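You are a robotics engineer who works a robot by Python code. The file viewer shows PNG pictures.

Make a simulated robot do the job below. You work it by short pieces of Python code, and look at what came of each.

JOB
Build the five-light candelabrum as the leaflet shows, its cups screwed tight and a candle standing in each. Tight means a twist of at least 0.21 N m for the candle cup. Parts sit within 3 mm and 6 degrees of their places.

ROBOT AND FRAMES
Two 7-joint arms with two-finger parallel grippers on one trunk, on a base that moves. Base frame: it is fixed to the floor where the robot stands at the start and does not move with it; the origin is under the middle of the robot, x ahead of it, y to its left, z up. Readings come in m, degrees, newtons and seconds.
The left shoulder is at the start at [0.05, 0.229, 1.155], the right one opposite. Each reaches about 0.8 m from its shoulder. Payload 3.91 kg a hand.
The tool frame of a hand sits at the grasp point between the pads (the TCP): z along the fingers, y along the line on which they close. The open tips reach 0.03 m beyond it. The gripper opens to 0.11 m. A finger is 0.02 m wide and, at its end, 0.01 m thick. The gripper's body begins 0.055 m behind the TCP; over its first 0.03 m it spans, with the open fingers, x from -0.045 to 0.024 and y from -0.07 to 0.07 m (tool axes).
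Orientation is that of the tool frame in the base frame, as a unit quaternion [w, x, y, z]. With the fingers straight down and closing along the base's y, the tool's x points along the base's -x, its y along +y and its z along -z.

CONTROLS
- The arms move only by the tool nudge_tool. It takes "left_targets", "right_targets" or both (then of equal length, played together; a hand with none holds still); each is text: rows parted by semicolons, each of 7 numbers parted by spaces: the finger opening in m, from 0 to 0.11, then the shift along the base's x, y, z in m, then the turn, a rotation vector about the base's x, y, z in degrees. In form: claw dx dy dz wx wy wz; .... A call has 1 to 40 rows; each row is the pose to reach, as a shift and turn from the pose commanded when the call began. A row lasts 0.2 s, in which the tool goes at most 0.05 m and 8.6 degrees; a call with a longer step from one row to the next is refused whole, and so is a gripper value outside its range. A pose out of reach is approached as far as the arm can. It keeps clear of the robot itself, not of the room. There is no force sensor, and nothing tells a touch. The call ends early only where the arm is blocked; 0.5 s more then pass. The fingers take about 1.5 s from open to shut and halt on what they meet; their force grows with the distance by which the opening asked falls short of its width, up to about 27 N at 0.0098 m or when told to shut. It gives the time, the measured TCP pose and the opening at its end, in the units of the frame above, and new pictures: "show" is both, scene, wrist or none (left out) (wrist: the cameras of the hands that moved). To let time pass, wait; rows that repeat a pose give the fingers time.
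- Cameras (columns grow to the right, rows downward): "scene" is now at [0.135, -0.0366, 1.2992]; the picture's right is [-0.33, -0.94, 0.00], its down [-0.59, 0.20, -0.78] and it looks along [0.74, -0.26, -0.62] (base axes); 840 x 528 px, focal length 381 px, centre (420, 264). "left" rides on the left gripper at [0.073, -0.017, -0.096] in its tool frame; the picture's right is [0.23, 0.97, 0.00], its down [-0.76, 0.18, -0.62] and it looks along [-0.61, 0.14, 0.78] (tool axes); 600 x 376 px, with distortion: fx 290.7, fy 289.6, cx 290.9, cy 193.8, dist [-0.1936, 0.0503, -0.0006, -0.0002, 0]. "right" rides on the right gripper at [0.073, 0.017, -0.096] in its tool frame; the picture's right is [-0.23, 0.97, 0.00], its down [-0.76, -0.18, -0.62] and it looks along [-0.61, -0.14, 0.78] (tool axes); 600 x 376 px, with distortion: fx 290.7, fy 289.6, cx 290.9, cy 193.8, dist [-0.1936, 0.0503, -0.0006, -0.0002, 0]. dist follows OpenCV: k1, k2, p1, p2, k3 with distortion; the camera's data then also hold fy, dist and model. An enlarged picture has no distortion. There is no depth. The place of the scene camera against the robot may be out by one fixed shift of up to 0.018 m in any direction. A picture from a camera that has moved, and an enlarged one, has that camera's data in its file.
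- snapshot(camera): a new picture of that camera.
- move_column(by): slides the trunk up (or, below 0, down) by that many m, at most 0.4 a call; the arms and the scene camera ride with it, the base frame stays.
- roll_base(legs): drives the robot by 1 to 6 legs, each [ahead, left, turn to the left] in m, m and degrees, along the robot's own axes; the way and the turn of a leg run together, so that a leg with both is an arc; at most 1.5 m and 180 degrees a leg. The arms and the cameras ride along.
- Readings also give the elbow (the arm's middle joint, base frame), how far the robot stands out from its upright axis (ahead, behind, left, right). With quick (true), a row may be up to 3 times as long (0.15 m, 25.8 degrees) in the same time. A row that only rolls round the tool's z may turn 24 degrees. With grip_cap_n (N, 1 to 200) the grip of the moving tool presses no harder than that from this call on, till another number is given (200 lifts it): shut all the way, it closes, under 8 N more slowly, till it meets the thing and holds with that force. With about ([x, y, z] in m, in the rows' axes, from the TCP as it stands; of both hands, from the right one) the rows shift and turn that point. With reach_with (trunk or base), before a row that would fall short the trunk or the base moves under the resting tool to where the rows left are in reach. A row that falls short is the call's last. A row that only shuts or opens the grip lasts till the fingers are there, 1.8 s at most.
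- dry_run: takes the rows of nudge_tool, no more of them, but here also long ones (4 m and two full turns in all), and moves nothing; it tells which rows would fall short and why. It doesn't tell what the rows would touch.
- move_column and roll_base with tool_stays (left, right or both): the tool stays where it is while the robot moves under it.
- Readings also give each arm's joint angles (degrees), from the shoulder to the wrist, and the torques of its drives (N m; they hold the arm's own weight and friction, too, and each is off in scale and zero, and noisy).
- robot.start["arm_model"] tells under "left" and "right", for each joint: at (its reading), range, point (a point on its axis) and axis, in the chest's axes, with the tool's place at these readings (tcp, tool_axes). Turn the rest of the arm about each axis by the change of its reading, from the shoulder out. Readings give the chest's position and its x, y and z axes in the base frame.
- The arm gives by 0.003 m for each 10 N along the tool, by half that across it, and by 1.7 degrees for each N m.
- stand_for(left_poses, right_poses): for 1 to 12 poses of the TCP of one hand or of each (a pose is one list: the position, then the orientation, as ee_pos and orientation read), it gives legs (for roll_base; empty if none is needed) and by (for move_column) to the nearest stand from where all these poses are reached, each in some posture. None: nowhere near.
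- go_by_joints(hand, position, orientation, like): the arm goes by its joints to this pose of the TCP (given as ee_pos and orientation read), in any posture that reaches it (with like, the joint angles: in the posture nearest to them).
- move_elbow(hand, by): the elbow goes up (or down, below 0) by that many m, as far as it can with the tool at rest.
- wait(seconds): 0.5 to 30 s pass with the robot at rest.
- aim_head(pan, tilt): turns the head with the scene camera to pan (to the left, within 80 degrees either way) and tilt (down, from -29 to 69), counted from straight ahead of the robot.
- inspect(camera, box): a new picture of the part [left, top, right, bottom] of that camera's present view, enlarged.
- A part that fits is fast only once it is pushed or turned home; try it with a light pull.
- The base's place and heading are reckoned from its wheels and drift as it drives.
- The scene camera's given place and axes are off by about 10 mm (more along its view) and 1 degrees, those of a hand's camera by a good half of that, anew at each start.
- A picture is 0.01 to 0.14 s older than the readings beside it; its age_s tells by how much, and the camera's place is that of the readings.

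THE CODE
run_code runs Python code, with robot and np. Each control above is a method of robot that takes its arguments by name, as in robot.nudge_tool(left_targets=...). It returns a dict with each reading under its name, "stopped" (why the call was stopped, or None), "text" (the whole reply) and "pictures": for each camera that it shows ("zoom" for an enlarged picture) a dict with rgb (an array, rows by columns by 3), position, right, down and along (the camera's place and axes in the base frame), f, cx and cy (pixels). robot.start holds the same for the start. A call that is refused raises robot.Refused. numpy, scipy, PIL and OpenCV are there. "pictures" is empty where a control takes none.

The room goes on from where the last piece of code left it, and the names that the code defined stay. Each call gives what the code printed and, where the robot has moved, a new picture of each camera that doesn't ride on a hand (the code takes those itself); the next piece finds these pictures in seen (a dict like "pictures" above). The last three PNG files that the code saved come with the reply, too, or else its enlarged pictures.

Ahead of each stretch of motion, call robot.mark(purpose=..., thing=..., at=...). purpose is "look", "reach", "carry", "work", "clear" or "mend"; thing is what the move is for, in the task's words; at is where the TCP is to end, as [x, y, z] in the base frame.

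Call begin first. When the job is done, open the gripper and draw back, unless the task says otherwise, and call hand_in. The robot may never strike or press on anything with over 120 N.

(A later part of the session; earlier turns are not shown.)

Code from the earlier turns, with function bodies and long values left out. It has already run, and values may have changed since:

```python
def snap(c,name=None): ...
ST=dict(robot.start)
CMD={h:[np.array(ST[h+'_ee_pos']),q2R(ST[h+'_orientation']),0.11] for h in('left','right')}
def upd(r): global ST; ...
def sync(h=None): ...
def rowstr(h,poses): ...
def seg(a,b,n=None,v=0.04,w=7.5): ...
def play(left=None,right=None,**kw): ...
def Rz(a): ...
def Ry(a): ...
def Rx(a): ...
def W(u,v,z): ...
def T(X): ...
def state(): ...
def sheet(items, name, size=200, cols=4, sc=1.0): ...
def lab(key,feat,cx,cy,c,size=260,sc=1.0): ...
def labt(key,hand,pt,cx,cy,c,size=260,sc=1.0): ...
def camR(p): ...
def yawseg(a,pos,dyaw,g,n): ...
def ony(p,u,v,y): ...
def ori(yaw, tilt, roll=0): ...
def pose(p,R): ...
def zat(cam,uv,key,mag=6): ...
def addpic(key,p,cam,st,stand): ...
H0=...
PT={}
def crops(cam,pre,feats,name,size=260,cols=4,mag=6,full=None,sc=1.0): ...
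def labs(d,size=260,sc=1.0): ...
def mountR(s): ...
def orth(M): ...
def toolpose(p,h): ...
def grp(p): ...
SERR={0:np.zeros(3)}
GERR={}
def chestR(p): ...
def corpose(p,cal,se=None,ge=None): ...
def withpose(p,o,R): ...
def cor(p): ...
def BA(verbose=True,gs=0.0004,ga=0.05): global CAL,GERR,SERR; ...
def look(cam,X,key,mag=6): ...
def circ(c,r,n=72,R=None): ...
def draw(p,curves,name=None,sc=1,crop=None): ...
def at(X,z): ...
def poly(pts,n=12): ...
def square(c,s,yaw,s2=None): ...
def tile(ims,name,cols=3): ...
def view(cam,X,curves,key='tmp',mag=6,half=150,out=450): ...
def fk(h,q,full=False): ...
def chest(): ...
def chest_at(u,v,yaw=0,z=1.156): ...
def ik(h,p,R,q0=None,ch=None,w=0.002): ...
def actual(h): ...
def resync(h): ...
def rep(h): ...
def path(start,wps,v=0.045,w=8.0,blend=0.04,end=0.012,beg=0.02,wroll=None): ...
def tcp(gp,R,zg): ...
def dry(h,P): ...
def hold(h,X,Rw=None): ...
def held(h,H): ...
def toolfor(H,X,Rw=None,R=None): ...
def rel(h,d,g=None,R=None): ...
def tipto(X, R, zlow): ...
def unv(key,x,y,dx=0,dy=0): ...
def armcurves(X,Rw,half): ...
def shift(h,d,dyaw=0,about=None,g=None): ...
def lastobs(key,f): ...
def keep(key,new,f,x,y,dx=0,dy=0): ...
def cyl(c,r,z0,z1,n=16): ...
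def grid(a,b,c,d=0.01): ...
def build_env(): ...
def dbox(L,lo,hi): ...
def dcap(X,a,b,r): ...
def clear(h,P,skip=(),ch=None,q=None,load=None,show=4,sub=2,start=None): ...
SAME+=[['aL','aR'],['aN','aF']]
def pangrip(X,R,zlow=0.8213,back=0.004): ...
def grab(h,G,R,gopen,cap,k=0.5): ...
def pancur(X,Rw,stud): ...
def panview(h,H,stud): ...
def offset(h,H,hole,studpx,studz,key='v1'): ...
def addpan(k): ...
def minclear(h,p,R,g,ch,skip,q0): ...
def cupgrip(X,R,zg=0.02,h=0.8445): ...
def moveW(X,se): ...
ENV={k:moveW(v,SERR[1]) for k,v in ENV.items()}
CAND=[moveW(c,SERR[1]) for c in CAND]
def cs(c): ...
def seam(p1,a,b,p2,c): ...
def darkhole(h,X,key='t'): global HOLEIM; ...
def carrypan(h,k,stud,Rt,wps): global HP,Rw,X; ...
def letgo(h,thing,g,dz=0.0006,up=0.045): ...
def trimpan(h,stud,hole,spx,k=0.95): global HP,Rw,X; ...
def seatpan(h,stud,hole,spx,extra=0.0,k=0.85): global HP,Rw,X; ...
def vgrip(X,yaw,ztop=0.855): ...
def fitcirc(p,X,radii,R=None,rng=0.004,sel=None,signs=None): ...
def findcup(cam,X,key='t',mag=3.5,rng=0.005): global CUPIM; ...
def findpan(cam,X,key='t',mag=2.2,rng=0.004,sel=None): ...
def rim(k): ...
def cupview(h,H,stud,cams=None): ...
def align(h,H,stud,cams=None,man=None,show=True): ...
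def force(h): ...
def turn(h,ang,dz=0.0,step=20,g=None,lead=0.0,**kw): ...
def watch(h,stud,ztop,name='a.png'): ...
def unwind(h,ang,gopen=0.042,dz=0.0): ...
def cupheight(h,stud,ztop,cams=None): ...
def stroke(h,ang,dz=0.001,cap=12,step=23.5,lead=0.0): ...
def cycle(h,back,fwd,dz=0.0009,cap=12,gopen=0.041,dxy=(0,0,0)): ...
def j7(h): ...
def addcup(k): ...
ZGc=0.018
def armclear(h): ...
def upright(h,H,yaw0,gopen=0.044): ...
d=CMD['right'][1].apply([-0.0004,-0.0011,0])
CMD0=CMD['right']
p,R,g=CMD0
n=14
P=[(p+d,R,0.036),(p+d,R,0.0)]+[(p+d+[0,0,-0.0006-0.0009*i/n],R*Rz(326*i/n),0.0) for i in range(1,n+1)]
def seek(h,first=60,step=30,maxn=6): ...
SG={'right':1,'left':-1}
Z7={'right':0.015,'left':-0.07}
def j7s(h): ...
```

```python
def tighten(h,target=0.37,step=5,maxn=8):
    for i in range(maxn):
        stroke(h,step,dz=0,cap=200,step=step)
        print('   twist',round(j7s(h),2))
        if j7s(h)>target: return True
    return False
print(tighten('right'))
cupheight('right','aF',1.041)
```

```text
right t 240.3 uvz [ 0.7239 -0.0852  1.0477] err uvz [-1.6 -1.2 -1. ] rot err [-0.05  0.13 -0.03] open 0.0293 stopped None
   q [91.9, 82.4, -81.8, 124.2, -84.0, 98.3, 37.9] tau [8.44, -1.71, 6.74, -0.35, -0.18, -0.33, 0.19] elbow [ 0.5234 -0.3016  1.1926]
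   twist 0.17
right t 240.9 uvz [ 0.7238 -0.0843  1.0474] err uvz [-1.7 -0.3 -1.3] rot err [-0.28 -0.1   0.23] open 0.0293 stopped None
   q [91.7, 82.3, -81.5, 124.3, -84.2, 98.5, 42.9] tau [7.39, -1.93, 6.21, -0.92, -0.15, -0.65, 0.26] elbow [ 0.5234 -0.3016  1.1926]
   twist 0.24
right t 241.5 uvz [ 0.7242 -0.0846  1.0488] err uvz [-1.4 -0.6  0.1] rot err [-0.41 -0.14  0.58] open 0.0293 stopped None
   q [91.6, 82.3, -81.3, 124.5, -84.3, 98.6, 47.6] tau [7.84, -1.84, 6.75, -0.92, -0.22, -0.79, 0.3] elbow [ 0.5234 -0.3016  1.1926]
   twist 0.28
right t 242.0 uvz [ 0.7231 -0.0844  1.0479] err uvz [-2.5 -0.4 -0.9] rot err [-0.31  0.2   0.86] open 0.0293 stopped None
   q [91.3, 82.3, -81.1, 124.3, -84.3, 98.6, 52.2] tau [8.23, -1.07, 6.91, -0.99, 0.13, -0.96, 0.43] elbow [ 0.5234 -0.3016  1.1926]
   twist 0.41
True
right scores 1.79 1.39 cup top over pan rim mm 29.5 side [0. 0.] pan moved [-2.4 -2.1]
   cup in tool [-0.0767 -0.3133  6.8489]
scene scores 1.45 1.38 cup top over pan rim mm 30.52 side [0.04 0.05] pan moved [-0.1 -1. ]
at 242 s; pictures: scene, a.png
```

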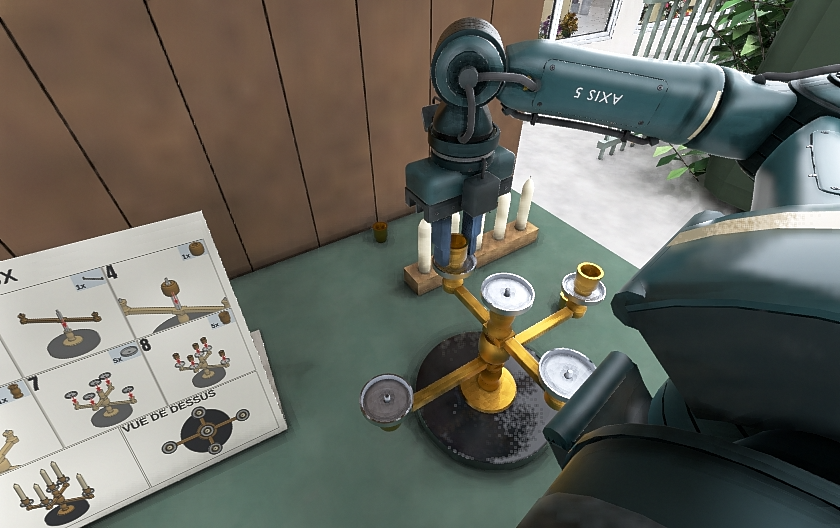

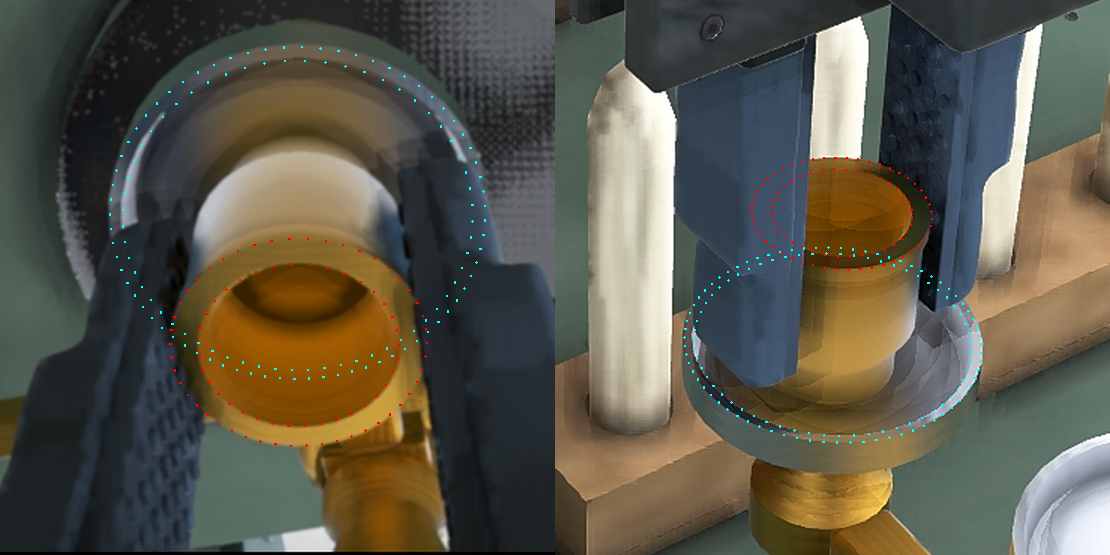

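```python
letgo('right','candle cup',0.05,dz=0);addcup('aF')
for yw,tl in((-20,30),(-10,30),(0,30),(-25,28),(-15,25),(-30,30)):
    R=ori(yw,tl);G=cupgrip(PT['cupB'],R,0.018,0.844);print(yw,tl,end=' ')
    clear('right',[(G,R,.052)],skip=('cupB',),q=[74,50,-90,60,-100,50,40],show=6)
Rq=ori(-18,30);Gc=cupgrip(PT['cupB'],Rq,ZGc,0.844)
hd=Rq.apply([0,0,1]);hd[2]=0;hd/=np.linalg.norm(hd)
prec=Gc+[0,0,.04]-0.003*hd
P=path(CMD['right'],[rel('right',W(0,0,.055)),(W(.86,-.09,1.10),ori(-15,20),0.052),(prec+W(-.015,.005,.14),Rq,0.052),(prec,Rq,0.052)],blend=0.04)
print(len(P),dry('right',P));clear('right',P+[(Gc,Rq,.05)],skip=('cupB',),show=9)
```

```text
right t 243.4 uvz [ 0.725  -0.0843  1.0489] err uvz [-0.6 -0.4  0.2] rot err [0.27 0.18 0.06] open 0.0497 stopped None
   q [91.3, 82.5, -81.0, 124.0, -83.9, 98.2, 52.7] tau [5.91, -0.4, 4.8, 0.04, -0.1, -0.18, 0.02] elbow [ 0.5205 -0.3021  1.19  ]
-20 30 clear: [(('wall', 'cam'), 26, 0), (('wall', 'finger'), 28, 0), (('cand0', 'fore'), 31, 0), (('cand0', 'wrist'), 32, 0), (('cup_aF', 'fore'), 35, 0)] q end [  74.   46.  -95.   58. -116.   50.   54.]
-10 30 clear: [(('wall', 'cam'), 22, 0), (('cand0', 'wrist'), 22, 0), (('cand0', 'fore'), 25, 0), (('wall', 'finger'), 33, 0), (('cand0', 'box'), 40, 0)] q end [  74.   48.  -94.   59. -111.   46.   40.]
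0 30 clear: [(('cand0', 'wrist'), 19, 0), (('wall', 'cam'), 19, 0), (('cand0', 'fore'), 24, 0), (('wall', 'finger'), 39, 0)] q end [  73.   50.  -92.   58. -104.   43.   24.]
-25 28 clear: [(('wall', 'cam'), 23, 0), (('wall', 'finger'), 26, 0), (('wall', 'body'), 33, 0), (('cup_aF', 'fore'), 34, 0), (('cand0', 'fore'), 38, 0)] q end [  75.   44.  -95.   55. -115.   53.   57.]
-15 25 clear: [(('wall', 'cam'), 12, 0), (('wall', 'finger'), 31, 0), (('cand0', 'fore'), 38, 0)] q end [  75.   44.  -94.   53. -106.   52.   40.]
-30 30 clear: [(('wall', 'finger'), 23, 0), (('cup_aF', 'fore'), 29, 0), (('wall', 'body'), 30, 0), (('wall', 'cam'), 30, 0), (('cand0', 'body'), 34, 0), (('cand0', 'fore'), 39, 0)] q end [  75.   43.  -96.   56. -119.   55.   65.]
14 every row is in reach
clear: [(('cup_aF', 'finger'), 7, 0), (('pan_aF', 'finger'), 17, 0), (('wall', 'cam'), 25, 14), (('aF', 'finger'), 26, 0), (('cand0', 'fore'), 29, 14), (('cand0', 'wrist'), 29, 14), (('wall', 'finger'), 29, 14), (('cup_aF', 'fore'), 38, 14), (('cand0', 'box'), 40, 14)] q end [  73.   48.  -88.   61. -119.   54.   50.]
at 243 s; pictures: scene
```

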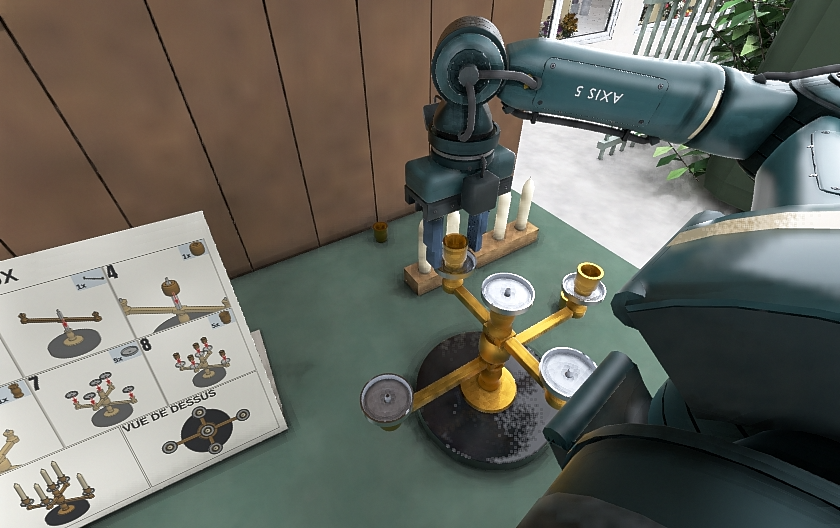

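```python
robot.mark(purpose='reach',thing='candle cup',at=list(map(float,Gc)))
r=play(right=P);armclear('right')
clear('right',[(Gc,Rq,.05)],skip=('cupB',),show=6)
Xc=findcup('right',PT['cupB'],mag=3);CUPIM.save('a.png');snap('right','b.png');
```

```text
right t 246.6 uvz [ 1.0215 -0.1318  0.8983] err uvz [-1.9  0.4 -1.3] rot err [0.08 0.15 0.04] open 0.0517 stopped None
   q [74.7, 49.7, -87.8, 64.0, -118.0, 56.0, 50.4] tau [13.46, 1.47, 4.89, 0.81, -0.43, -0.39, 0.06] elbow [ 0.658  -0.2006  1.1315]
elbow [ 0.6559 -0.1994  1.1318] {'cand0': (224, 62), 'pan_aF': (107, 65), 'pan_stem': (63, 82), 'cup_aF': (96, 52)}
clear: [(('wall', 'cam'), 25, 0), (('cand0', 'fore'), 28, 0), (('cand0', 'wrist'), 29, 0), (('wall', 'finger'), 29, 0), (('cup_aF', 'fore'), 34, 0)] q end [  71.   47.  -88.   58. -119.   51.   50.]
cup right score 1.68 moved [-1.4267 -0.56    0.    ]
at 247 s; pictures: scene, a.png, b.png
```

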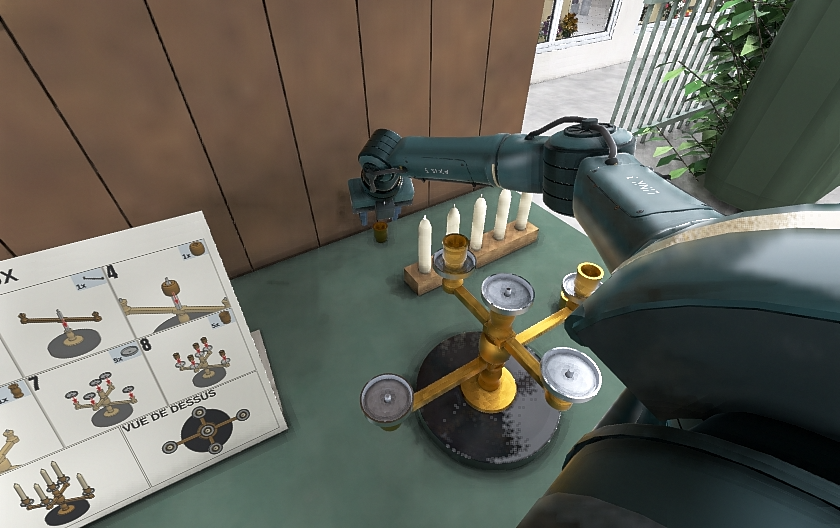

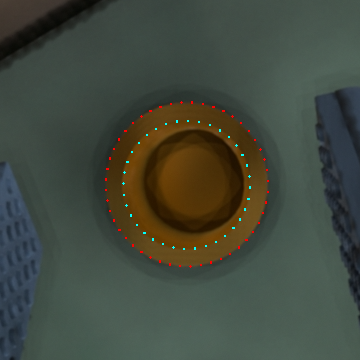

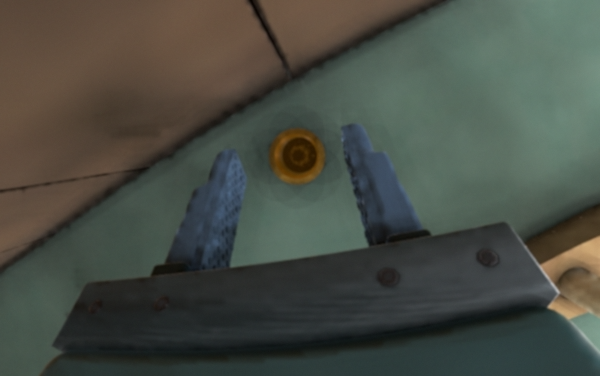

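```python
Gc=cupgrip(Xc,Rq,ZGc,0.8445)
grab('right',Gc,Rq,0.048,14,k=0.6)
Xc2=findcup('right',Xc,mag=3);HC=hold('right',Xc2);print(HC[0]*1000);del ENV['cupB']
p0=CMD['right'][0]
wp=[(p0+W(-.02,.01,.17),Rq,0),(W(.82,0.0,1.14),ori(55,30),0)]
P=path(CMD['right'],wp,blend=0.06,beg=0.012,end=0.02)
print(len(P),dry('right',P));clear('right',P,load=(HC[0],HC[0]+HC[1].apply([0,0,-.02]),0.017),show=7)
robot.mark(purpose='carry',thing='candle cup',at=list(map(float,at(PT['stem'],1.075))))
r=play(right=P)
PT_B={k:v.copy() for k,v in PT.items()}
r=upd(robot.roll_base(legs=[[-0.1415,-0.241,-8.9]]))
STAND=3
print(r['stopped'],r['robot x, y, heading'])
r=upd(robot.aim_head(pan=-5,tilt=43))
resync('left');resync('right');print(T(ST['chest position']),T(CMD['left'][0]),T(CMD['right'][0]))
snap('right','b.png');snap('left','c.png');
```

```text
right t 249.1 uvz [ 1.0257 -0.1346  0.8609] err uvz [-0.3 -0.6  0. ] rot err [ 0.03  0.1  -0.02] open 0.0304 stopped None
   q [70.9, 46.9, -88.0, 58.6, -118.5, 51.3, 49.8] tau [13.66, 1.93, 4.53, 0.63, -0.3, -0.41, 0.01] elbow [ 0.6605 -0.189   1.1169]
low corner [ 1.0317 -0.1366  0.8299]
cup right score 1.68 moved [ 1.1174 -0.8071  0.    ]
[ 5.0726 -0.1569  9.6468]
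16 every row is in reach
clear: [(('wall', 'cam'), 27, 0), (('cand0', 'wrist'), 34, 0), (('cand0', 'fore'), 34, 0), (('wall', 'finger'), 35, 0), (('cup_aF', 'fore'), 35, 0), (('wall', 'load'), 37, 0), (('cand0', 'box'), 38, 1)] q end [ 95.  73. -74. 112. -78.  79.  -4.]
right t 252.8 uvz [0.819  0.0001 1.1418] err uvz [-1.   0.1  1.8] rot err [ 0.11 -0.04  0.17] open 0.0304 stopped None
   q [95.9, 73.1, -74.2, 112.4, -77.0, 79.2, -5.4] tau [8.62, -1.08, 6.12, -0.55, 0.12, -0.63, 0.07] elbow [ 0.5654 -0.2808  1.206 ]
None [0.1872, -0.1049, -20.0]
[ 0.211  -0.0373  1.1885] [0.6188 0.0844 1.1189] [ 0.6558 -0.3193  1.1407]
at 257 s; pictures: scene, b.png, c.png
```

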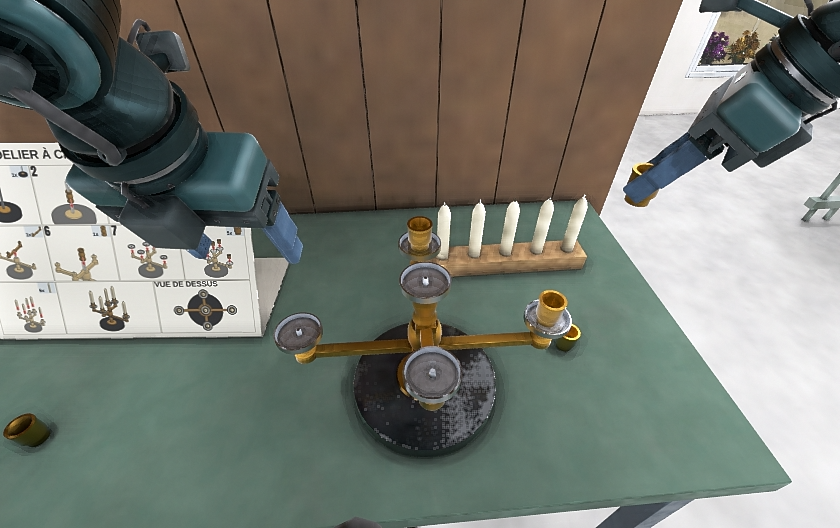

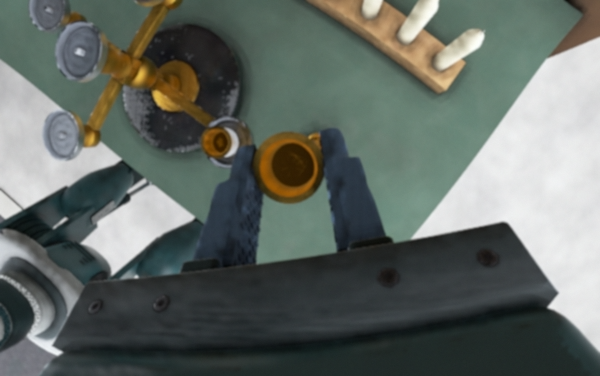

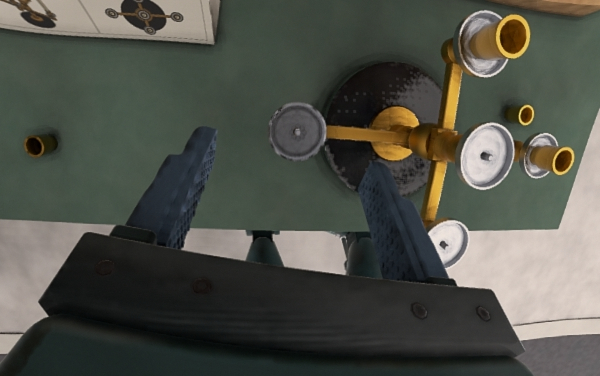

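```python
PT['cR']=at(PT['aR'],.993);PT['cF']=at(PT['aF'],1.041)
it=crops('scene','s20_',['stem','aL','aN','cR','cF','cupL'],None)+crops('left','l20_',['stem','aL','aN','cR','cF','cupL','cupR1'],None)+crops('right','r20_',['stem','aL','aN','cR'],None)
sheet(it,'a.png',size=260,cols=6)
```

```text
at 257 s; pictures: a.png
```

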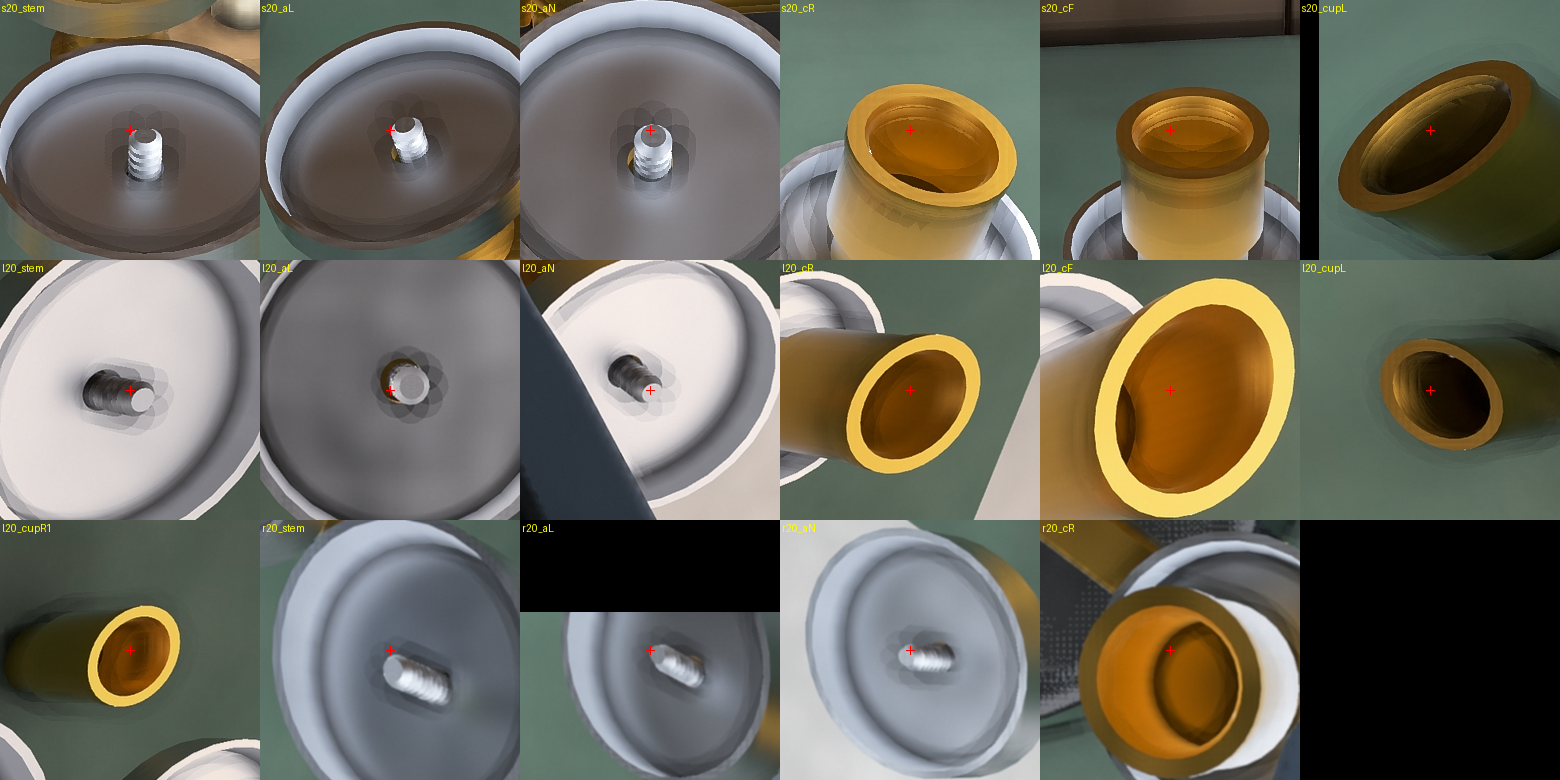

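```python
for k in('stem','aL','aN'):
    PT[k+'_3']=PT[k].copy();H0[k+'_3']=H0[k];SAME.append([k,k+'_3'])
H0['cR']=.993;H0['cF']=1.041
labs({('s20_stem','stem_3'):(146,135.5),('s20_aL','aL_3'):(406,125),('s20_aN','aN_3'):(653.5,135.5),'s20_cR':(931,144.5),'s20_cF':(1192.5,132.5),'s20_cupL':(1434.5,136),
('l20_stem','stem_3'):(142.5,399.5),('l20_aL','aL_3'):(411.5,384.5),('l20_aN','aN_3'):(651.5,392.5),'l20_cR':(913.5,404),'l20_cF':(1194.5,398),'l20_cupL':(1441.5,394.5),'l20_cupR1':(134,656),
('r20_stem','stem_3'):(393,668),('r20_aL','aL_3'):(659,656),('r20_aN','aN_3'):(905.5,656),'r20_cR':(1170,682)})
REF=3;SERR[2]=np.zeros(3)
BA(False,gs=0.0008,ga=0.1)
print({g:(np.round(v[:3]*1000,1),np.round(np.degrees(v[3:]),2)) for g,v in GERR.items() if g[1]>250})
for k in('stem','stem_3','aL','aL_3','aN','aN_3','aR','cR','aF','cF','cupL','cupR1'): print(k,T(PT[k]))
ENV={k:moveW(v,SERR[2]) for k,v in ENV.items()};CAND=[moveW(c,SERR[2]) for c in CAND]
PT_old={k:v.copy() for k,v in PT.items()}
for k in('stem','aL','aN'): PT[k]=PT[k+'_3'].copy()
PT['aR']=at(PT['cR'],PT['aR'][2]);PT['aF']=at(PT['cF'],PT['aF'][2]);S=PT['stem']
```

```text
cost 58.17379583096991 n 248 tip [-0.2322  0.6802 -0.1002]
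scene [5.1309 0.2096 0.5917] [ 0.2404 -0.1322  0.1395] [-2.8243  2.4593  2.7595] sd [1.791  3.8444 3.6464] [0.0661 0.0697 0.0537]
left [-0.915  -2.4288 -3.3266] [ 0.2197  0.0722 -0.1211] [] sd [0.2991 0.4463 0.6937] [0.0914 0.0703 0.0661]
right [-0.1689 -0.0414 -0.7649] [-0.0985 -0.0398 -0.0365] [] sd [0.2458 0.4255 0.7088] [0.0882 0.068  0.0632]
stand {0: (array([-3.3196, -4.4049]), np.float64(-0.5971263754995336)), 1: (array([-1.7331, -2.2742]), np.float64(-0.1666108441843708)), 2: (array([-2.8219, -1.2628]), np.float64(-0.060476506343355614)), 3: (array([0., 0.]), np.float64(0.0))}
worst [('l0_b', 'stem', array([1. , 0.4])), ('s1_hubL', 'hubL', array([0.8, 0.2])), ('s1_rf', 'tool', array([-0.4, -0.5])), ('s1_rf', 'tool', array([-0.2, -0.5])), ('l0_a', 'panF', array([-0.4,  0.3])), ('s4_pan3', 'pan3', array([0.5, 0. ])), ('s1_pan3', 'pan3', array([-0.3,  0.3])), ('l0_a', 'ball', array([-0.3,  0.3]))]
{('left', 257.2): (array([-0.2,  0.3,  0.3]), array([ 0.01,  0.02, -0.02])), ('right', 257.2): (array([ 0.2, -0.3, -0.3]), array([-0.01, -0.03,  0.01])), ('scene', 257.2): (array([ 0. ,  0.1, -0.1]), array([-0.01,  0.02, -0.01]))}
stem [ 0.6287 -0.083   1.0405]
stem_3 [ 0.629  -0.0834  1.0405]
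aL [0.631  0.0671 0.965 ]
aL_3 [0.6336 0.0661 0.965 ]
aN [ 0.5336 -0.0816  1.0131]
aN_3 [ 0.5347 -0.0798  1.0131]
aR [ 0.6261 -0.2322  0.9651]
cR [ 0.6246 -0.233   0.9926]
aF [ 0.7231 -0.0843  1.0131]
cF [ 0.7243 -0.0867  1.0406]
cupL [0.6051 0.4292 0.855 ]
cupR1 [ 0.6762 -0.3106  0.855 ]
at 257 s; pictures: none, as the robot has not moved
```

```python
Rt=ori(90,30)
tg,_=toolfor(HC,PT['stem']+[0,0,0.035+0.010],R=Rt)
PR=path(CMD['right'],[(tg+W(0,-.05,.03),ori(84,30),0),(tg,Rt,0)],blend=0.04,beg=0.012,end=0.008)
GcL,RcL=vgrip(PT['cupL'],60)
PL=path(CMD['left'],[(W(.61,.33,1.05),ori(40,5),0.055),(GcL+[0,0,.04],RcL,0.055)],blend=0.06)
print(len(PR),len(PL),dry('right',PR),dry('left',PL));clear('right',PR[:-2],load=(HC[0],HC[0]+HC[1].apply([0,0,-.02]),0.017));clear('left',PL,skip=('cupL',))
robot.mark(purpose='carry',thing='candle cup',at=list(map(float,tg-[0,0,.015])))
r=play(right=PR,left=PL)
D=align('right',HC,'stem')
```

```text
10 13 every row is in reach every row is in reach
clear: [(('stem', 'load'), 19, 7), (('pan_stem', 'load'), 19, 7), (('pan_stem', 'finger'), 31, 7), (('stem', 'finger'), 33, 7)] q end [ 92.  44. -76. 111. -73.  75. -20.]
clear: [] q end [ 112.   81. -131.  100.  -90.   70.   78.]
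left t 260.7 uvz [0.6045 0.4287 0.9061] err uvz [-0.6 -0.6  2.1] rot err [ 0.26 -0.2   0.06] open 0.0548 stopped None
   q [108.9, 81.8, -127.6, 99.6, -90.8, 70.8, 77.8] tau [7.49, -4.81, 6.12, -0.28, 0.05, 0.05, -0.02] elbow [0.3245 0.4961 1.1975]
right t 260.7 uvz [ 0.6296 -0.0929  1.0921] err uvz [ 0.4 -0.2  0.8] rot err [ 0.07  0.15 -0.  ] open 0.0304 stopped None
   q [90.6, 40.6, -77.7, 109.2, -74.2, 73.9, -21.9] tau [12.22, -0.53, 6.1, -0.12, 0.21, -0.65, 0.02] elbow [ 0.5026 -0.4524  1.1938]
right scores 1.73 1.31 pan-cup on known heights [-2.3041  0.6092]
scene scores 1.61 1.68 pan-cup on known heights [-1.3151  1.2155]
stud - cup top (uvz mm) [ -2.1411   0.8263 -45.173 ] cost 3.9 cup true-read [ 1.1229 -0.4625 -0.4207] pan shift [-0.6338  0.1272  0.1776]
at 261 s; pictures: scene, a.png
```

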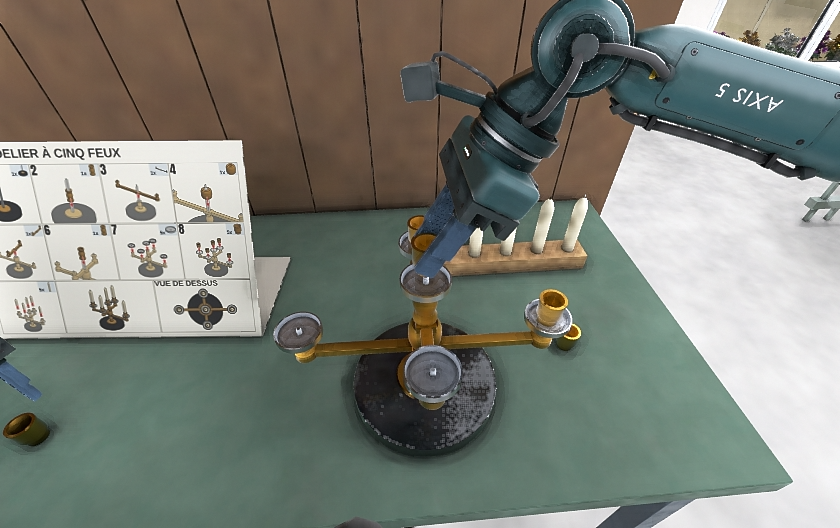

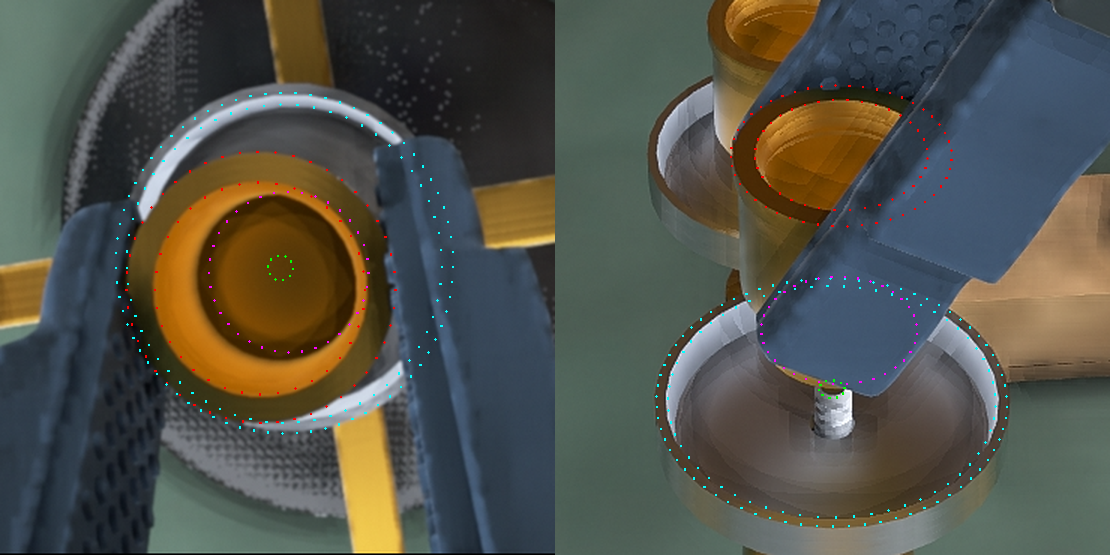

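```python
dd=W(-0.002,0.0012,0)
r=play(right=[rel('right',dd*0.8+[0,0,-.004]),rel('right',dd+[0,0,-.007]),rel('right',dd+[0,0,-.008])])
D=align('right',HC,'stem')
```

```text
right t 261.9 uvz [ 0.6277 -0.0917  1.0847] err uvz [ 0.5 -0.3  1.4] rot err [ 0.02  0.24 -0.08] open 0.0304 stopped None
   q [89.8, 40.6, -78.2, 109.9, -75.2, 73.0, -21.6] tau [12.52, -1.12, 6.19, -0.07, 0.22, -0.65, 0.02] elbow [ 0.5058 -0.4561  1.1905]
right scores 1.72 1.35 pan-cup on known heights [ 1.1534 -1.5436]
scene scores 1.63 1.66 pan-cup on known heights [0.9433 0.0731]
stud - cup top (uvz mm) [  1.1712  -1.0601 -38.5521] cost 10.0 cup true-read [0.2097 0.042  0.1284] pan shift [-0.1364 -0.1134 -0.0196]
at 262 s; pictures: scene, a.png
```

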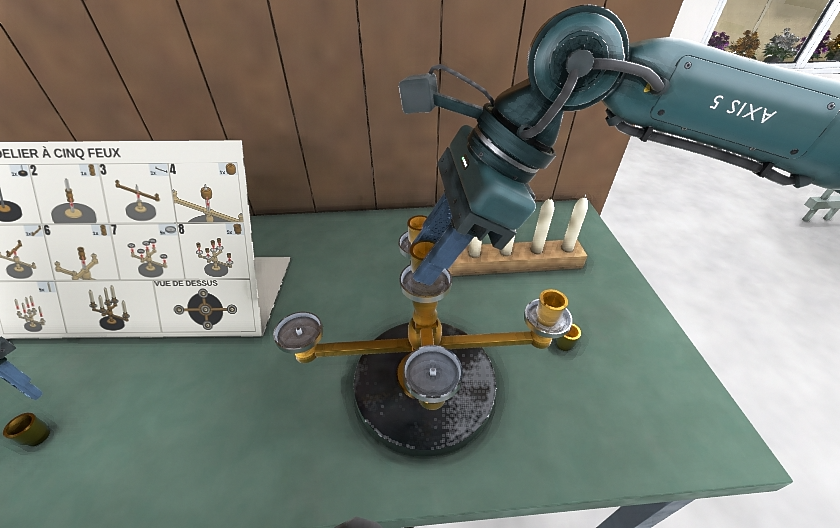

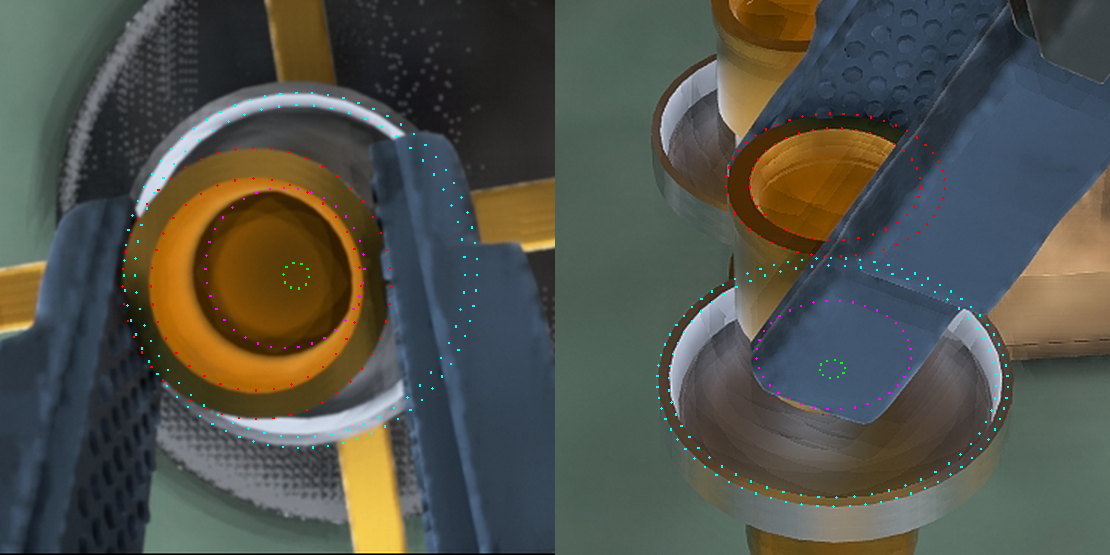

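```python
dd=W(0.0007,-0.0002,0)
r=play(right=[rel('right',dd+[0,0,-z]) for z in(.0015,.004,.006,.0075,.0083)])
cupheight('right','stem',1.0705)
```

```text
right t 263.2 uvz [ 0.6286 -0.0921  1.0774] err uvz [ 0.8 -0.4  2.4] rot err [-0.08  0.2  -0.06] open 0.0304 stopped None
   q [89.1, 40.6, -78.6, 110.0, -75.9, 72.6, -21.8] tau [10.55, -1.08, 5.38, 0.4, 0.02, -1.01, 0.02] elbow [ 0.5042 -0.4541  1.1877]
right scores 1.63 1.34 cup top over pan rim mm 40.27 side [ 0.29 -0.76] pan moved [0.  1.4]
   cup in tool [8.5352 0.6862 3.8244]
scene scores 1.57 1.57 cup top over pan rim mm 32.99 side [-0.05 -0.44] pan moved [0.  0.5]
at 263 s; pictures: scene, a.png
```

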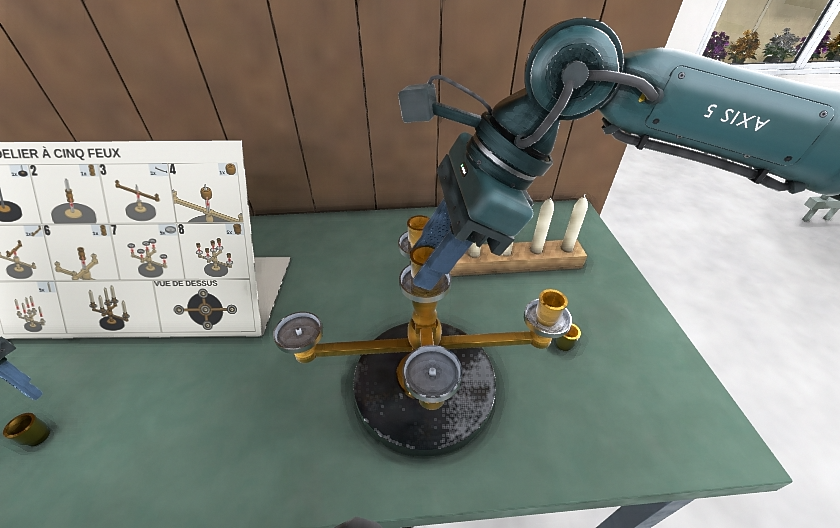

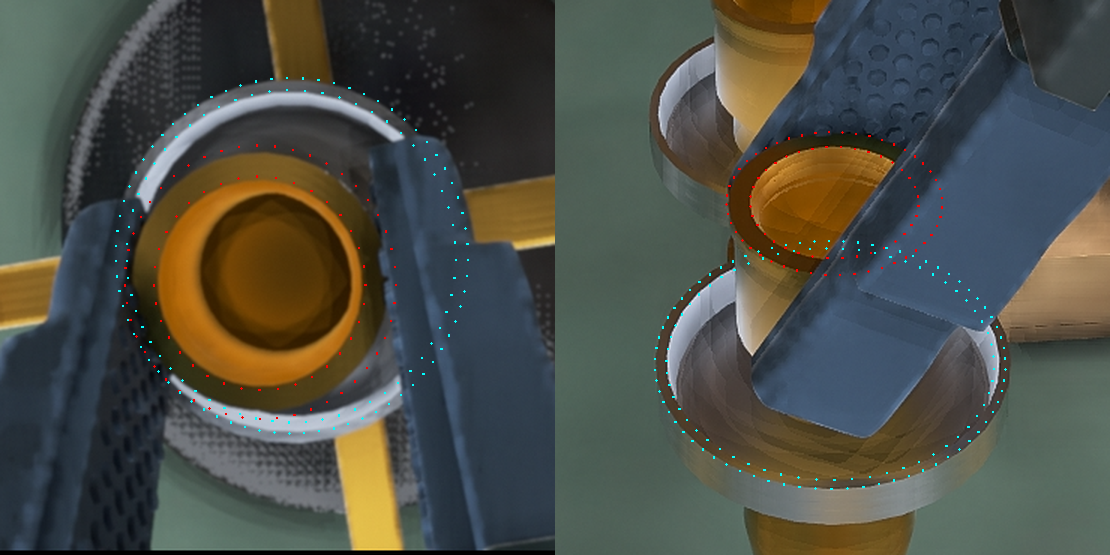

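```python
robot.mark(purpose='work',thing='candle cup',at=list(map(float,at(PT['stem'],1.08))))
P=upright('right',HC,98)
P=[(p+[0,0,0.0008],R,g) for p,R,g in P]
qq=ik('right',P[-1][0],P[-1][1]);print(qq)
clear('right',P,skip=('stem',))
n=qq[0][6]+163;m=int(np.ceil(n/23.5));p,R,g=P[-1]
r=play(right=P+[(p,R*Rz(-n*i/m),g) for i in range(1,m+1)])
cupheight('right','stem',1.0705)
```

```text
(array([101.,  23., -88., 101., -79.,  94., -20.]), 0.0, 0.0, array([ 0.546, -0.37 ,  1.243]))
clear: [(('pan_stem', 'finger'), 5, 0)] q end [100.  25. -87. 102. -78.  92. -20.]
right t 266.5 uvz [ 0.6293 -0.0815  1.0797] err uvz [1.6 0.9 0.7] rot err [ 0.07 -0.07  0.39] open 0.0437 stopped None
   q [95.5, 22.3, -81.1, 100.5, -83.0, 99.7, -162.8] tau [12.25, -0.65, 5.7, -0.18, -0.05, 0.0, 0.02] elbow [ 0.5489 -0.3695  1.2186]
right scores 2.01 1.25 cup top over pan rim mm 33.39 side [ 0.55 -0.51] pan moved [-0.2  0.5]
   cup in tool [ 1.6916 -0.9826  8.2279]
scene scores 1.53 1.59 cup top over pan rim mm 32.98 side [0. 0.] pan moved [-0.  -0.5]
at 266 s; pictures: scene, a.png
```

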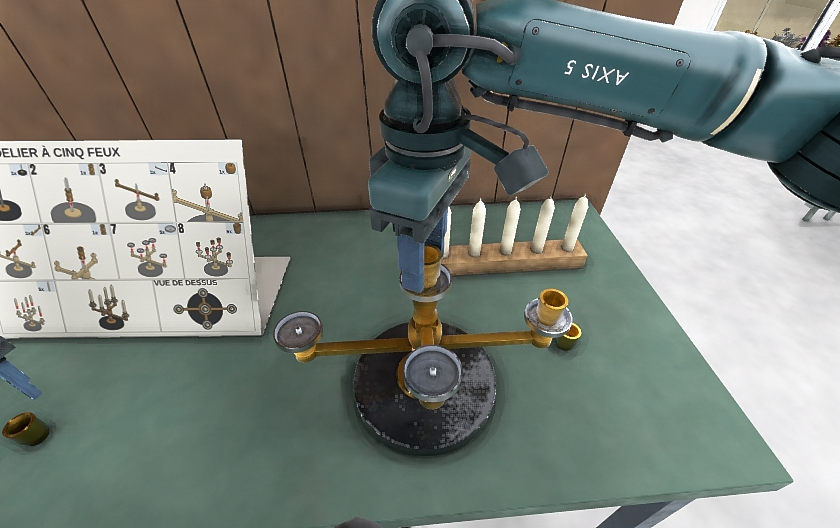

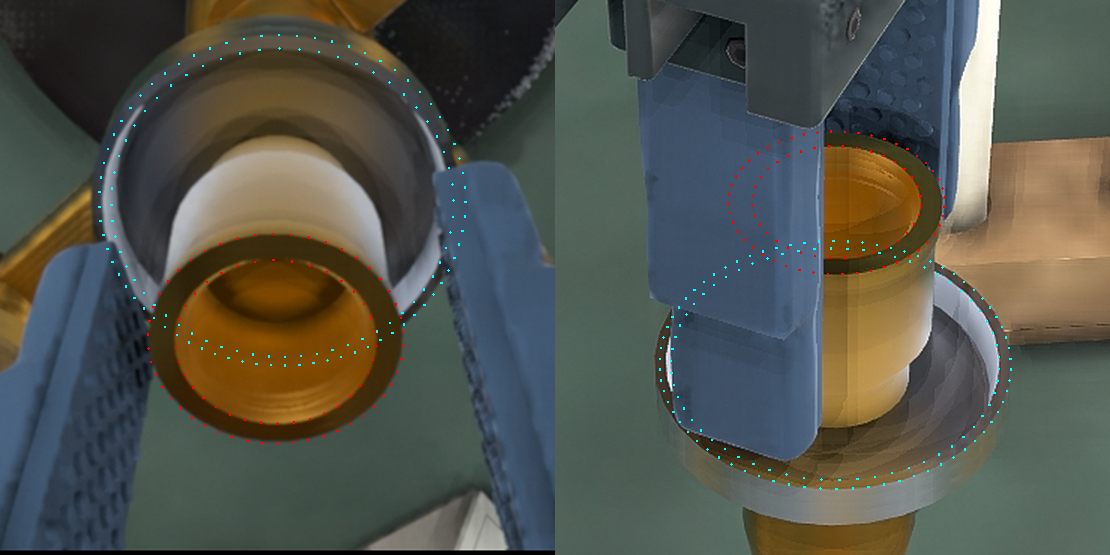

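```python
def firststroke(h,tx,ty,ang=326,lead=0.0006):
    p,R,g=CMD[h];d=R.apply([tx,ty,0]);n=14
    P=[(p+d,R,0.036),(p+d,R,0.0)]+[(p+d+[0,0,-lead-0.0009*i/n],R*Rz(ang*i/n),0.0) for i in range(1,n+1)]
    return play(**{h:P},grip_cap_n=12)
firststroke('right',0.0012,-0.0009)
cupheight('right','stem',1.070)
for i in range(2):
    if j7s('right')>0.13: break
    cycle('right',326,326)
cupheight('right','stem',1.068)
```

```text
right t 270.7 uvz [ 0.6288 -0.0834  1.0781] err uvz [0.9 0.5 0.6] rot err [ 0.03 -0.14 -0.5 ] open 0.0306 stopped None
   q [110.7, 22.5, -99.9, 100.8, -71.6, 84.9, 160.7] tau [11.31, -0.96, 4.04, -1.14, 0.14, -0.11, 0.08] elbow [ 0.5334 -0.3697  1.2881]
right scores 1.86 1.28 cup top over pan rim mm 32.53 side [-0.75  0.11] pan moved [ 0.6 -0.4]
   cup in tool [ 0.2522 -0.0098  7.4346]
scene scores 1.44 1.63 cup top over pan rim mm 31.59 side [-0.03 -0.22] pan moved [ 0.3 -0. ]
right t 278.4 uvz [ 0.629  -0.0831  1.0774] err uvz [1.1 0.8 0.8] rot err [-0.01 -0.19 -0.1 ] open 0.0305 stopped None
   q [110.8, 22.4, -100.3, 101.0, -71.6, 84.5, 160.3] tau [12.55, -0.68, 5.23, -1.22, -0.03, -0.08, 0.07] elbow [ 0.533  -0.3679  1.2896]
right t 286.3 uvz [ 0.6291 -0.082   1.0771] err uvz [1.2 1.8 1.4] rot err [ 0.08 -0.12  0.04] open 0.0307 stopped None
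   q [110.0, 22.6, -99.5, 101.1, -72.3, 84.9, 160.5] tau [12.62, 0.09, 4.76, -1.35, 0.06, 0.35, 0.11] elbow [ 0.536  -0.3683  1.2841]
right scores 1.76 1.26 cup top over pan rim mm 31.18 side [-0.76  0.11] pan moved [1.1 1.4]
   cup in tool [-0.0897 -0.2616  7.8319]
scene scores 1.45 1.61 cup top over pan rim mm 29.59 side [-0.03 -0.23] pan moved [ 0.7 -0.1]
at 286 s; pictures: scene, a.png
```

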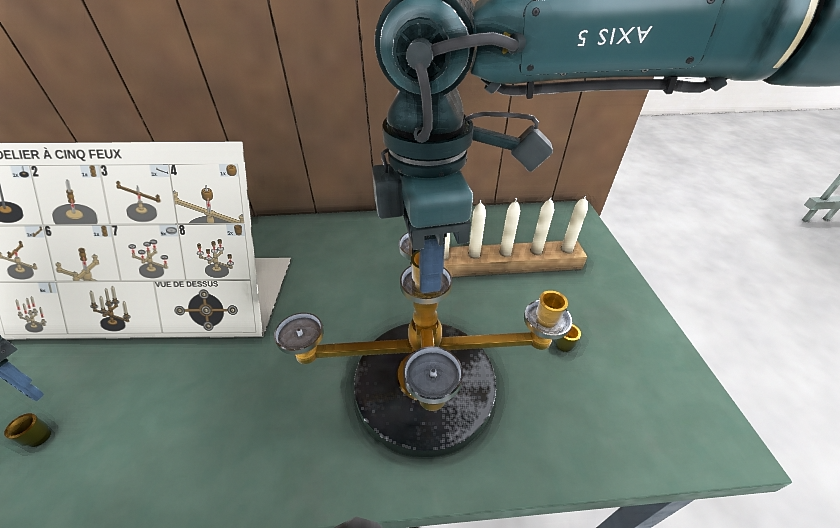

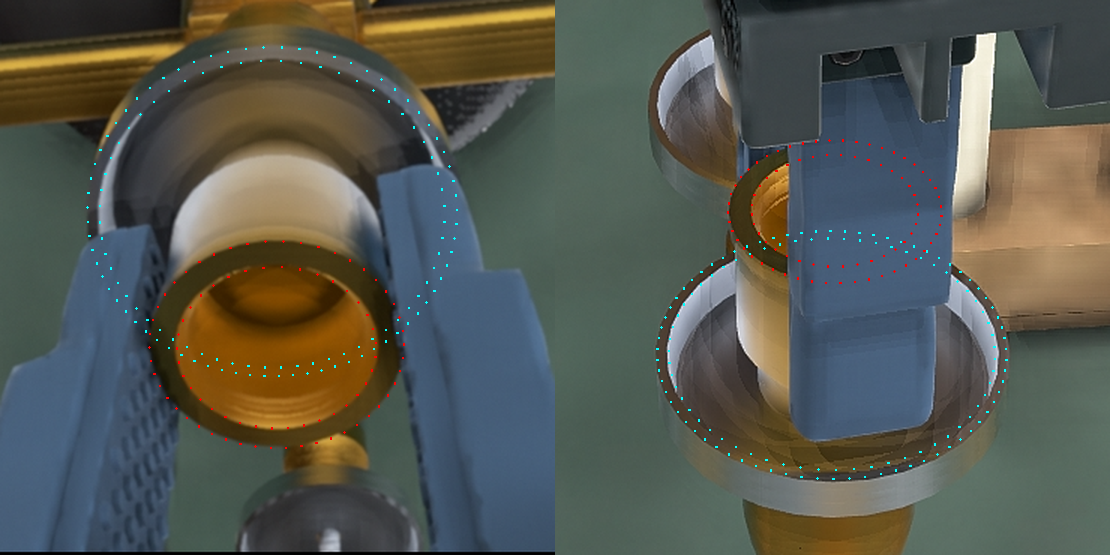

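```python
r=cycle('right',220,45,dz=0.0001)
ok=seek('right');print(ok)
if ok: print(tighten('right',step=6))
cupheight('right','stem',1.068)
```

```text
right t 290.9 uvz [ 0.6278 -0.0837  1.0769] err uvz [-0.1  0.2  1.3] rot err [0.07 0.14 0.02] open 0.0301 stopped None
   q [99.4, 23.1, -86.9, 100.8, -80.0, 94.9, -12.3] tau [12.43, -0.41, 5.69, -0.82, -0.02, -0.09, 0.1] elbow [ 0.5457 -0.3732  1.2328]
right t 291.7 uvz [ 0.6278 -0.0838  1.0766] err uvz [-0.1  0.1  1.1] rot err [ 0.19  0.2  -0.16] open 0.0301 stopped None
   q [101.0, 23.2, -89.1, 100.9, -78.9, 93.1, 17.5] tau [12.77, 0.06, 5.43, -0.46, -0.03, -0.16, 0.07] elbow [ 0.5438 -0.3718  1.2453]
right t 292.7 uvz [ 0.6276 -0.0835  1.0765] err uvz [-0.3  0.3  1. ] rot err [ 0.27 -0.04 -0.1 ] open 0.0301 stopped None
   q [102.1, 23.3, -90.4, 101.1, -78.3, 91.9, 47.5] tau [11.46, -0.63, 4.58, 0.17, 0.51, -0.14, 0.21] elbow [ 0.5437 -0.3744  1.252 ]
True
right t 293.3 uvz [ 0.6276 -0.0826  1.0768] err uvz [-0.3  1.3  1.4] rot err [ 0.17 -0.14 -0.04] open 0.0296 stopped None
   q [102.4, 23.3, -90.8, 101.1, -78.1, 91.6, 53.3] tau [11.7, -0.69, 4.67, -0.64, 0.14, -0.16, 0.24] elbow [ 0.5426 -0.3726  1.2527]
   twist 0.22
right t 293.9 uvz [ 0.6285 -0.0837  1.0772] err uvz [0.6 0.2 1.8] rot err [ 0.21 -0.11  0.34] open 0.0296 stopped None
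   q [102.6, 23.3, -91.0, 101.2, -78.0, 91.4, 58.9] tau [11.65, -0.69, 4.54, -0.02, 0.52, -0.12, 0.28] elbow [ 0.5444 -0.3739  1.2518]
   twist 0.27
right t 294.5 uvz [ 0.6282 -0.0833  1.075 ] err uvz [ 0.3  0.6 -0.4] rot err [ 0.2  -0.22  0.19] open 0.0296 stopped None
   q [102.9, 23.3, -91.3, 101.2, -77.8, 91.2, 65.0] tau [11.67, -0.91, 4.43, -0.04, 0.47, -0.06, 0.3] elbow [ 0.5414 -0.3743  1.2533]
   twist 0.28
right t 295.0 uvz [ 0.628  -0.083   1.0763] err uvz [0.1 0.9 0.9] rot err [ 0.17 -0.31  0.47] open 0.0296 stopped None
   q [103.1, 23.3, -91.6, 101.3, -77.7, 91.0, 70.7] tau [12.35, -0.54, 5.0, -0.16, 0.51, -0.03, 0.37] elbow [ 0.5413 -0.3743  1.2578]
   twist 0.35
right t 295.5 uvz [ 0.6282 -0.0827  1.0765] err uvz [0.3 1.2 1.1] rot err [ 0.11 -0.35  0.54] open 0.0296 stopped None
   q [103.4, 23.3, -91.9, 101.4, -77.6, 90.7, 76.7] tau [12.3, -0.91, 5.05, -0.19, 0.47, 0.03, 0.43] elbow [ 0.5449 -0.3739  1.2564]
   twist 0.41
True
right scores 1.75 1.23 cup top over pan rim mm 30.86 side [-0.17 -0.74] pan moved [-0.7  1.5]
   cup in tool [-0.0874 -0.0665  7.527 ]
scene scores 1.77 1.48 cup top over pan rim mm 30.2 side [-0.05 -0.44] pan moved [-0.3  0.3]
at 295 s; pictures: scene, a.png
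```

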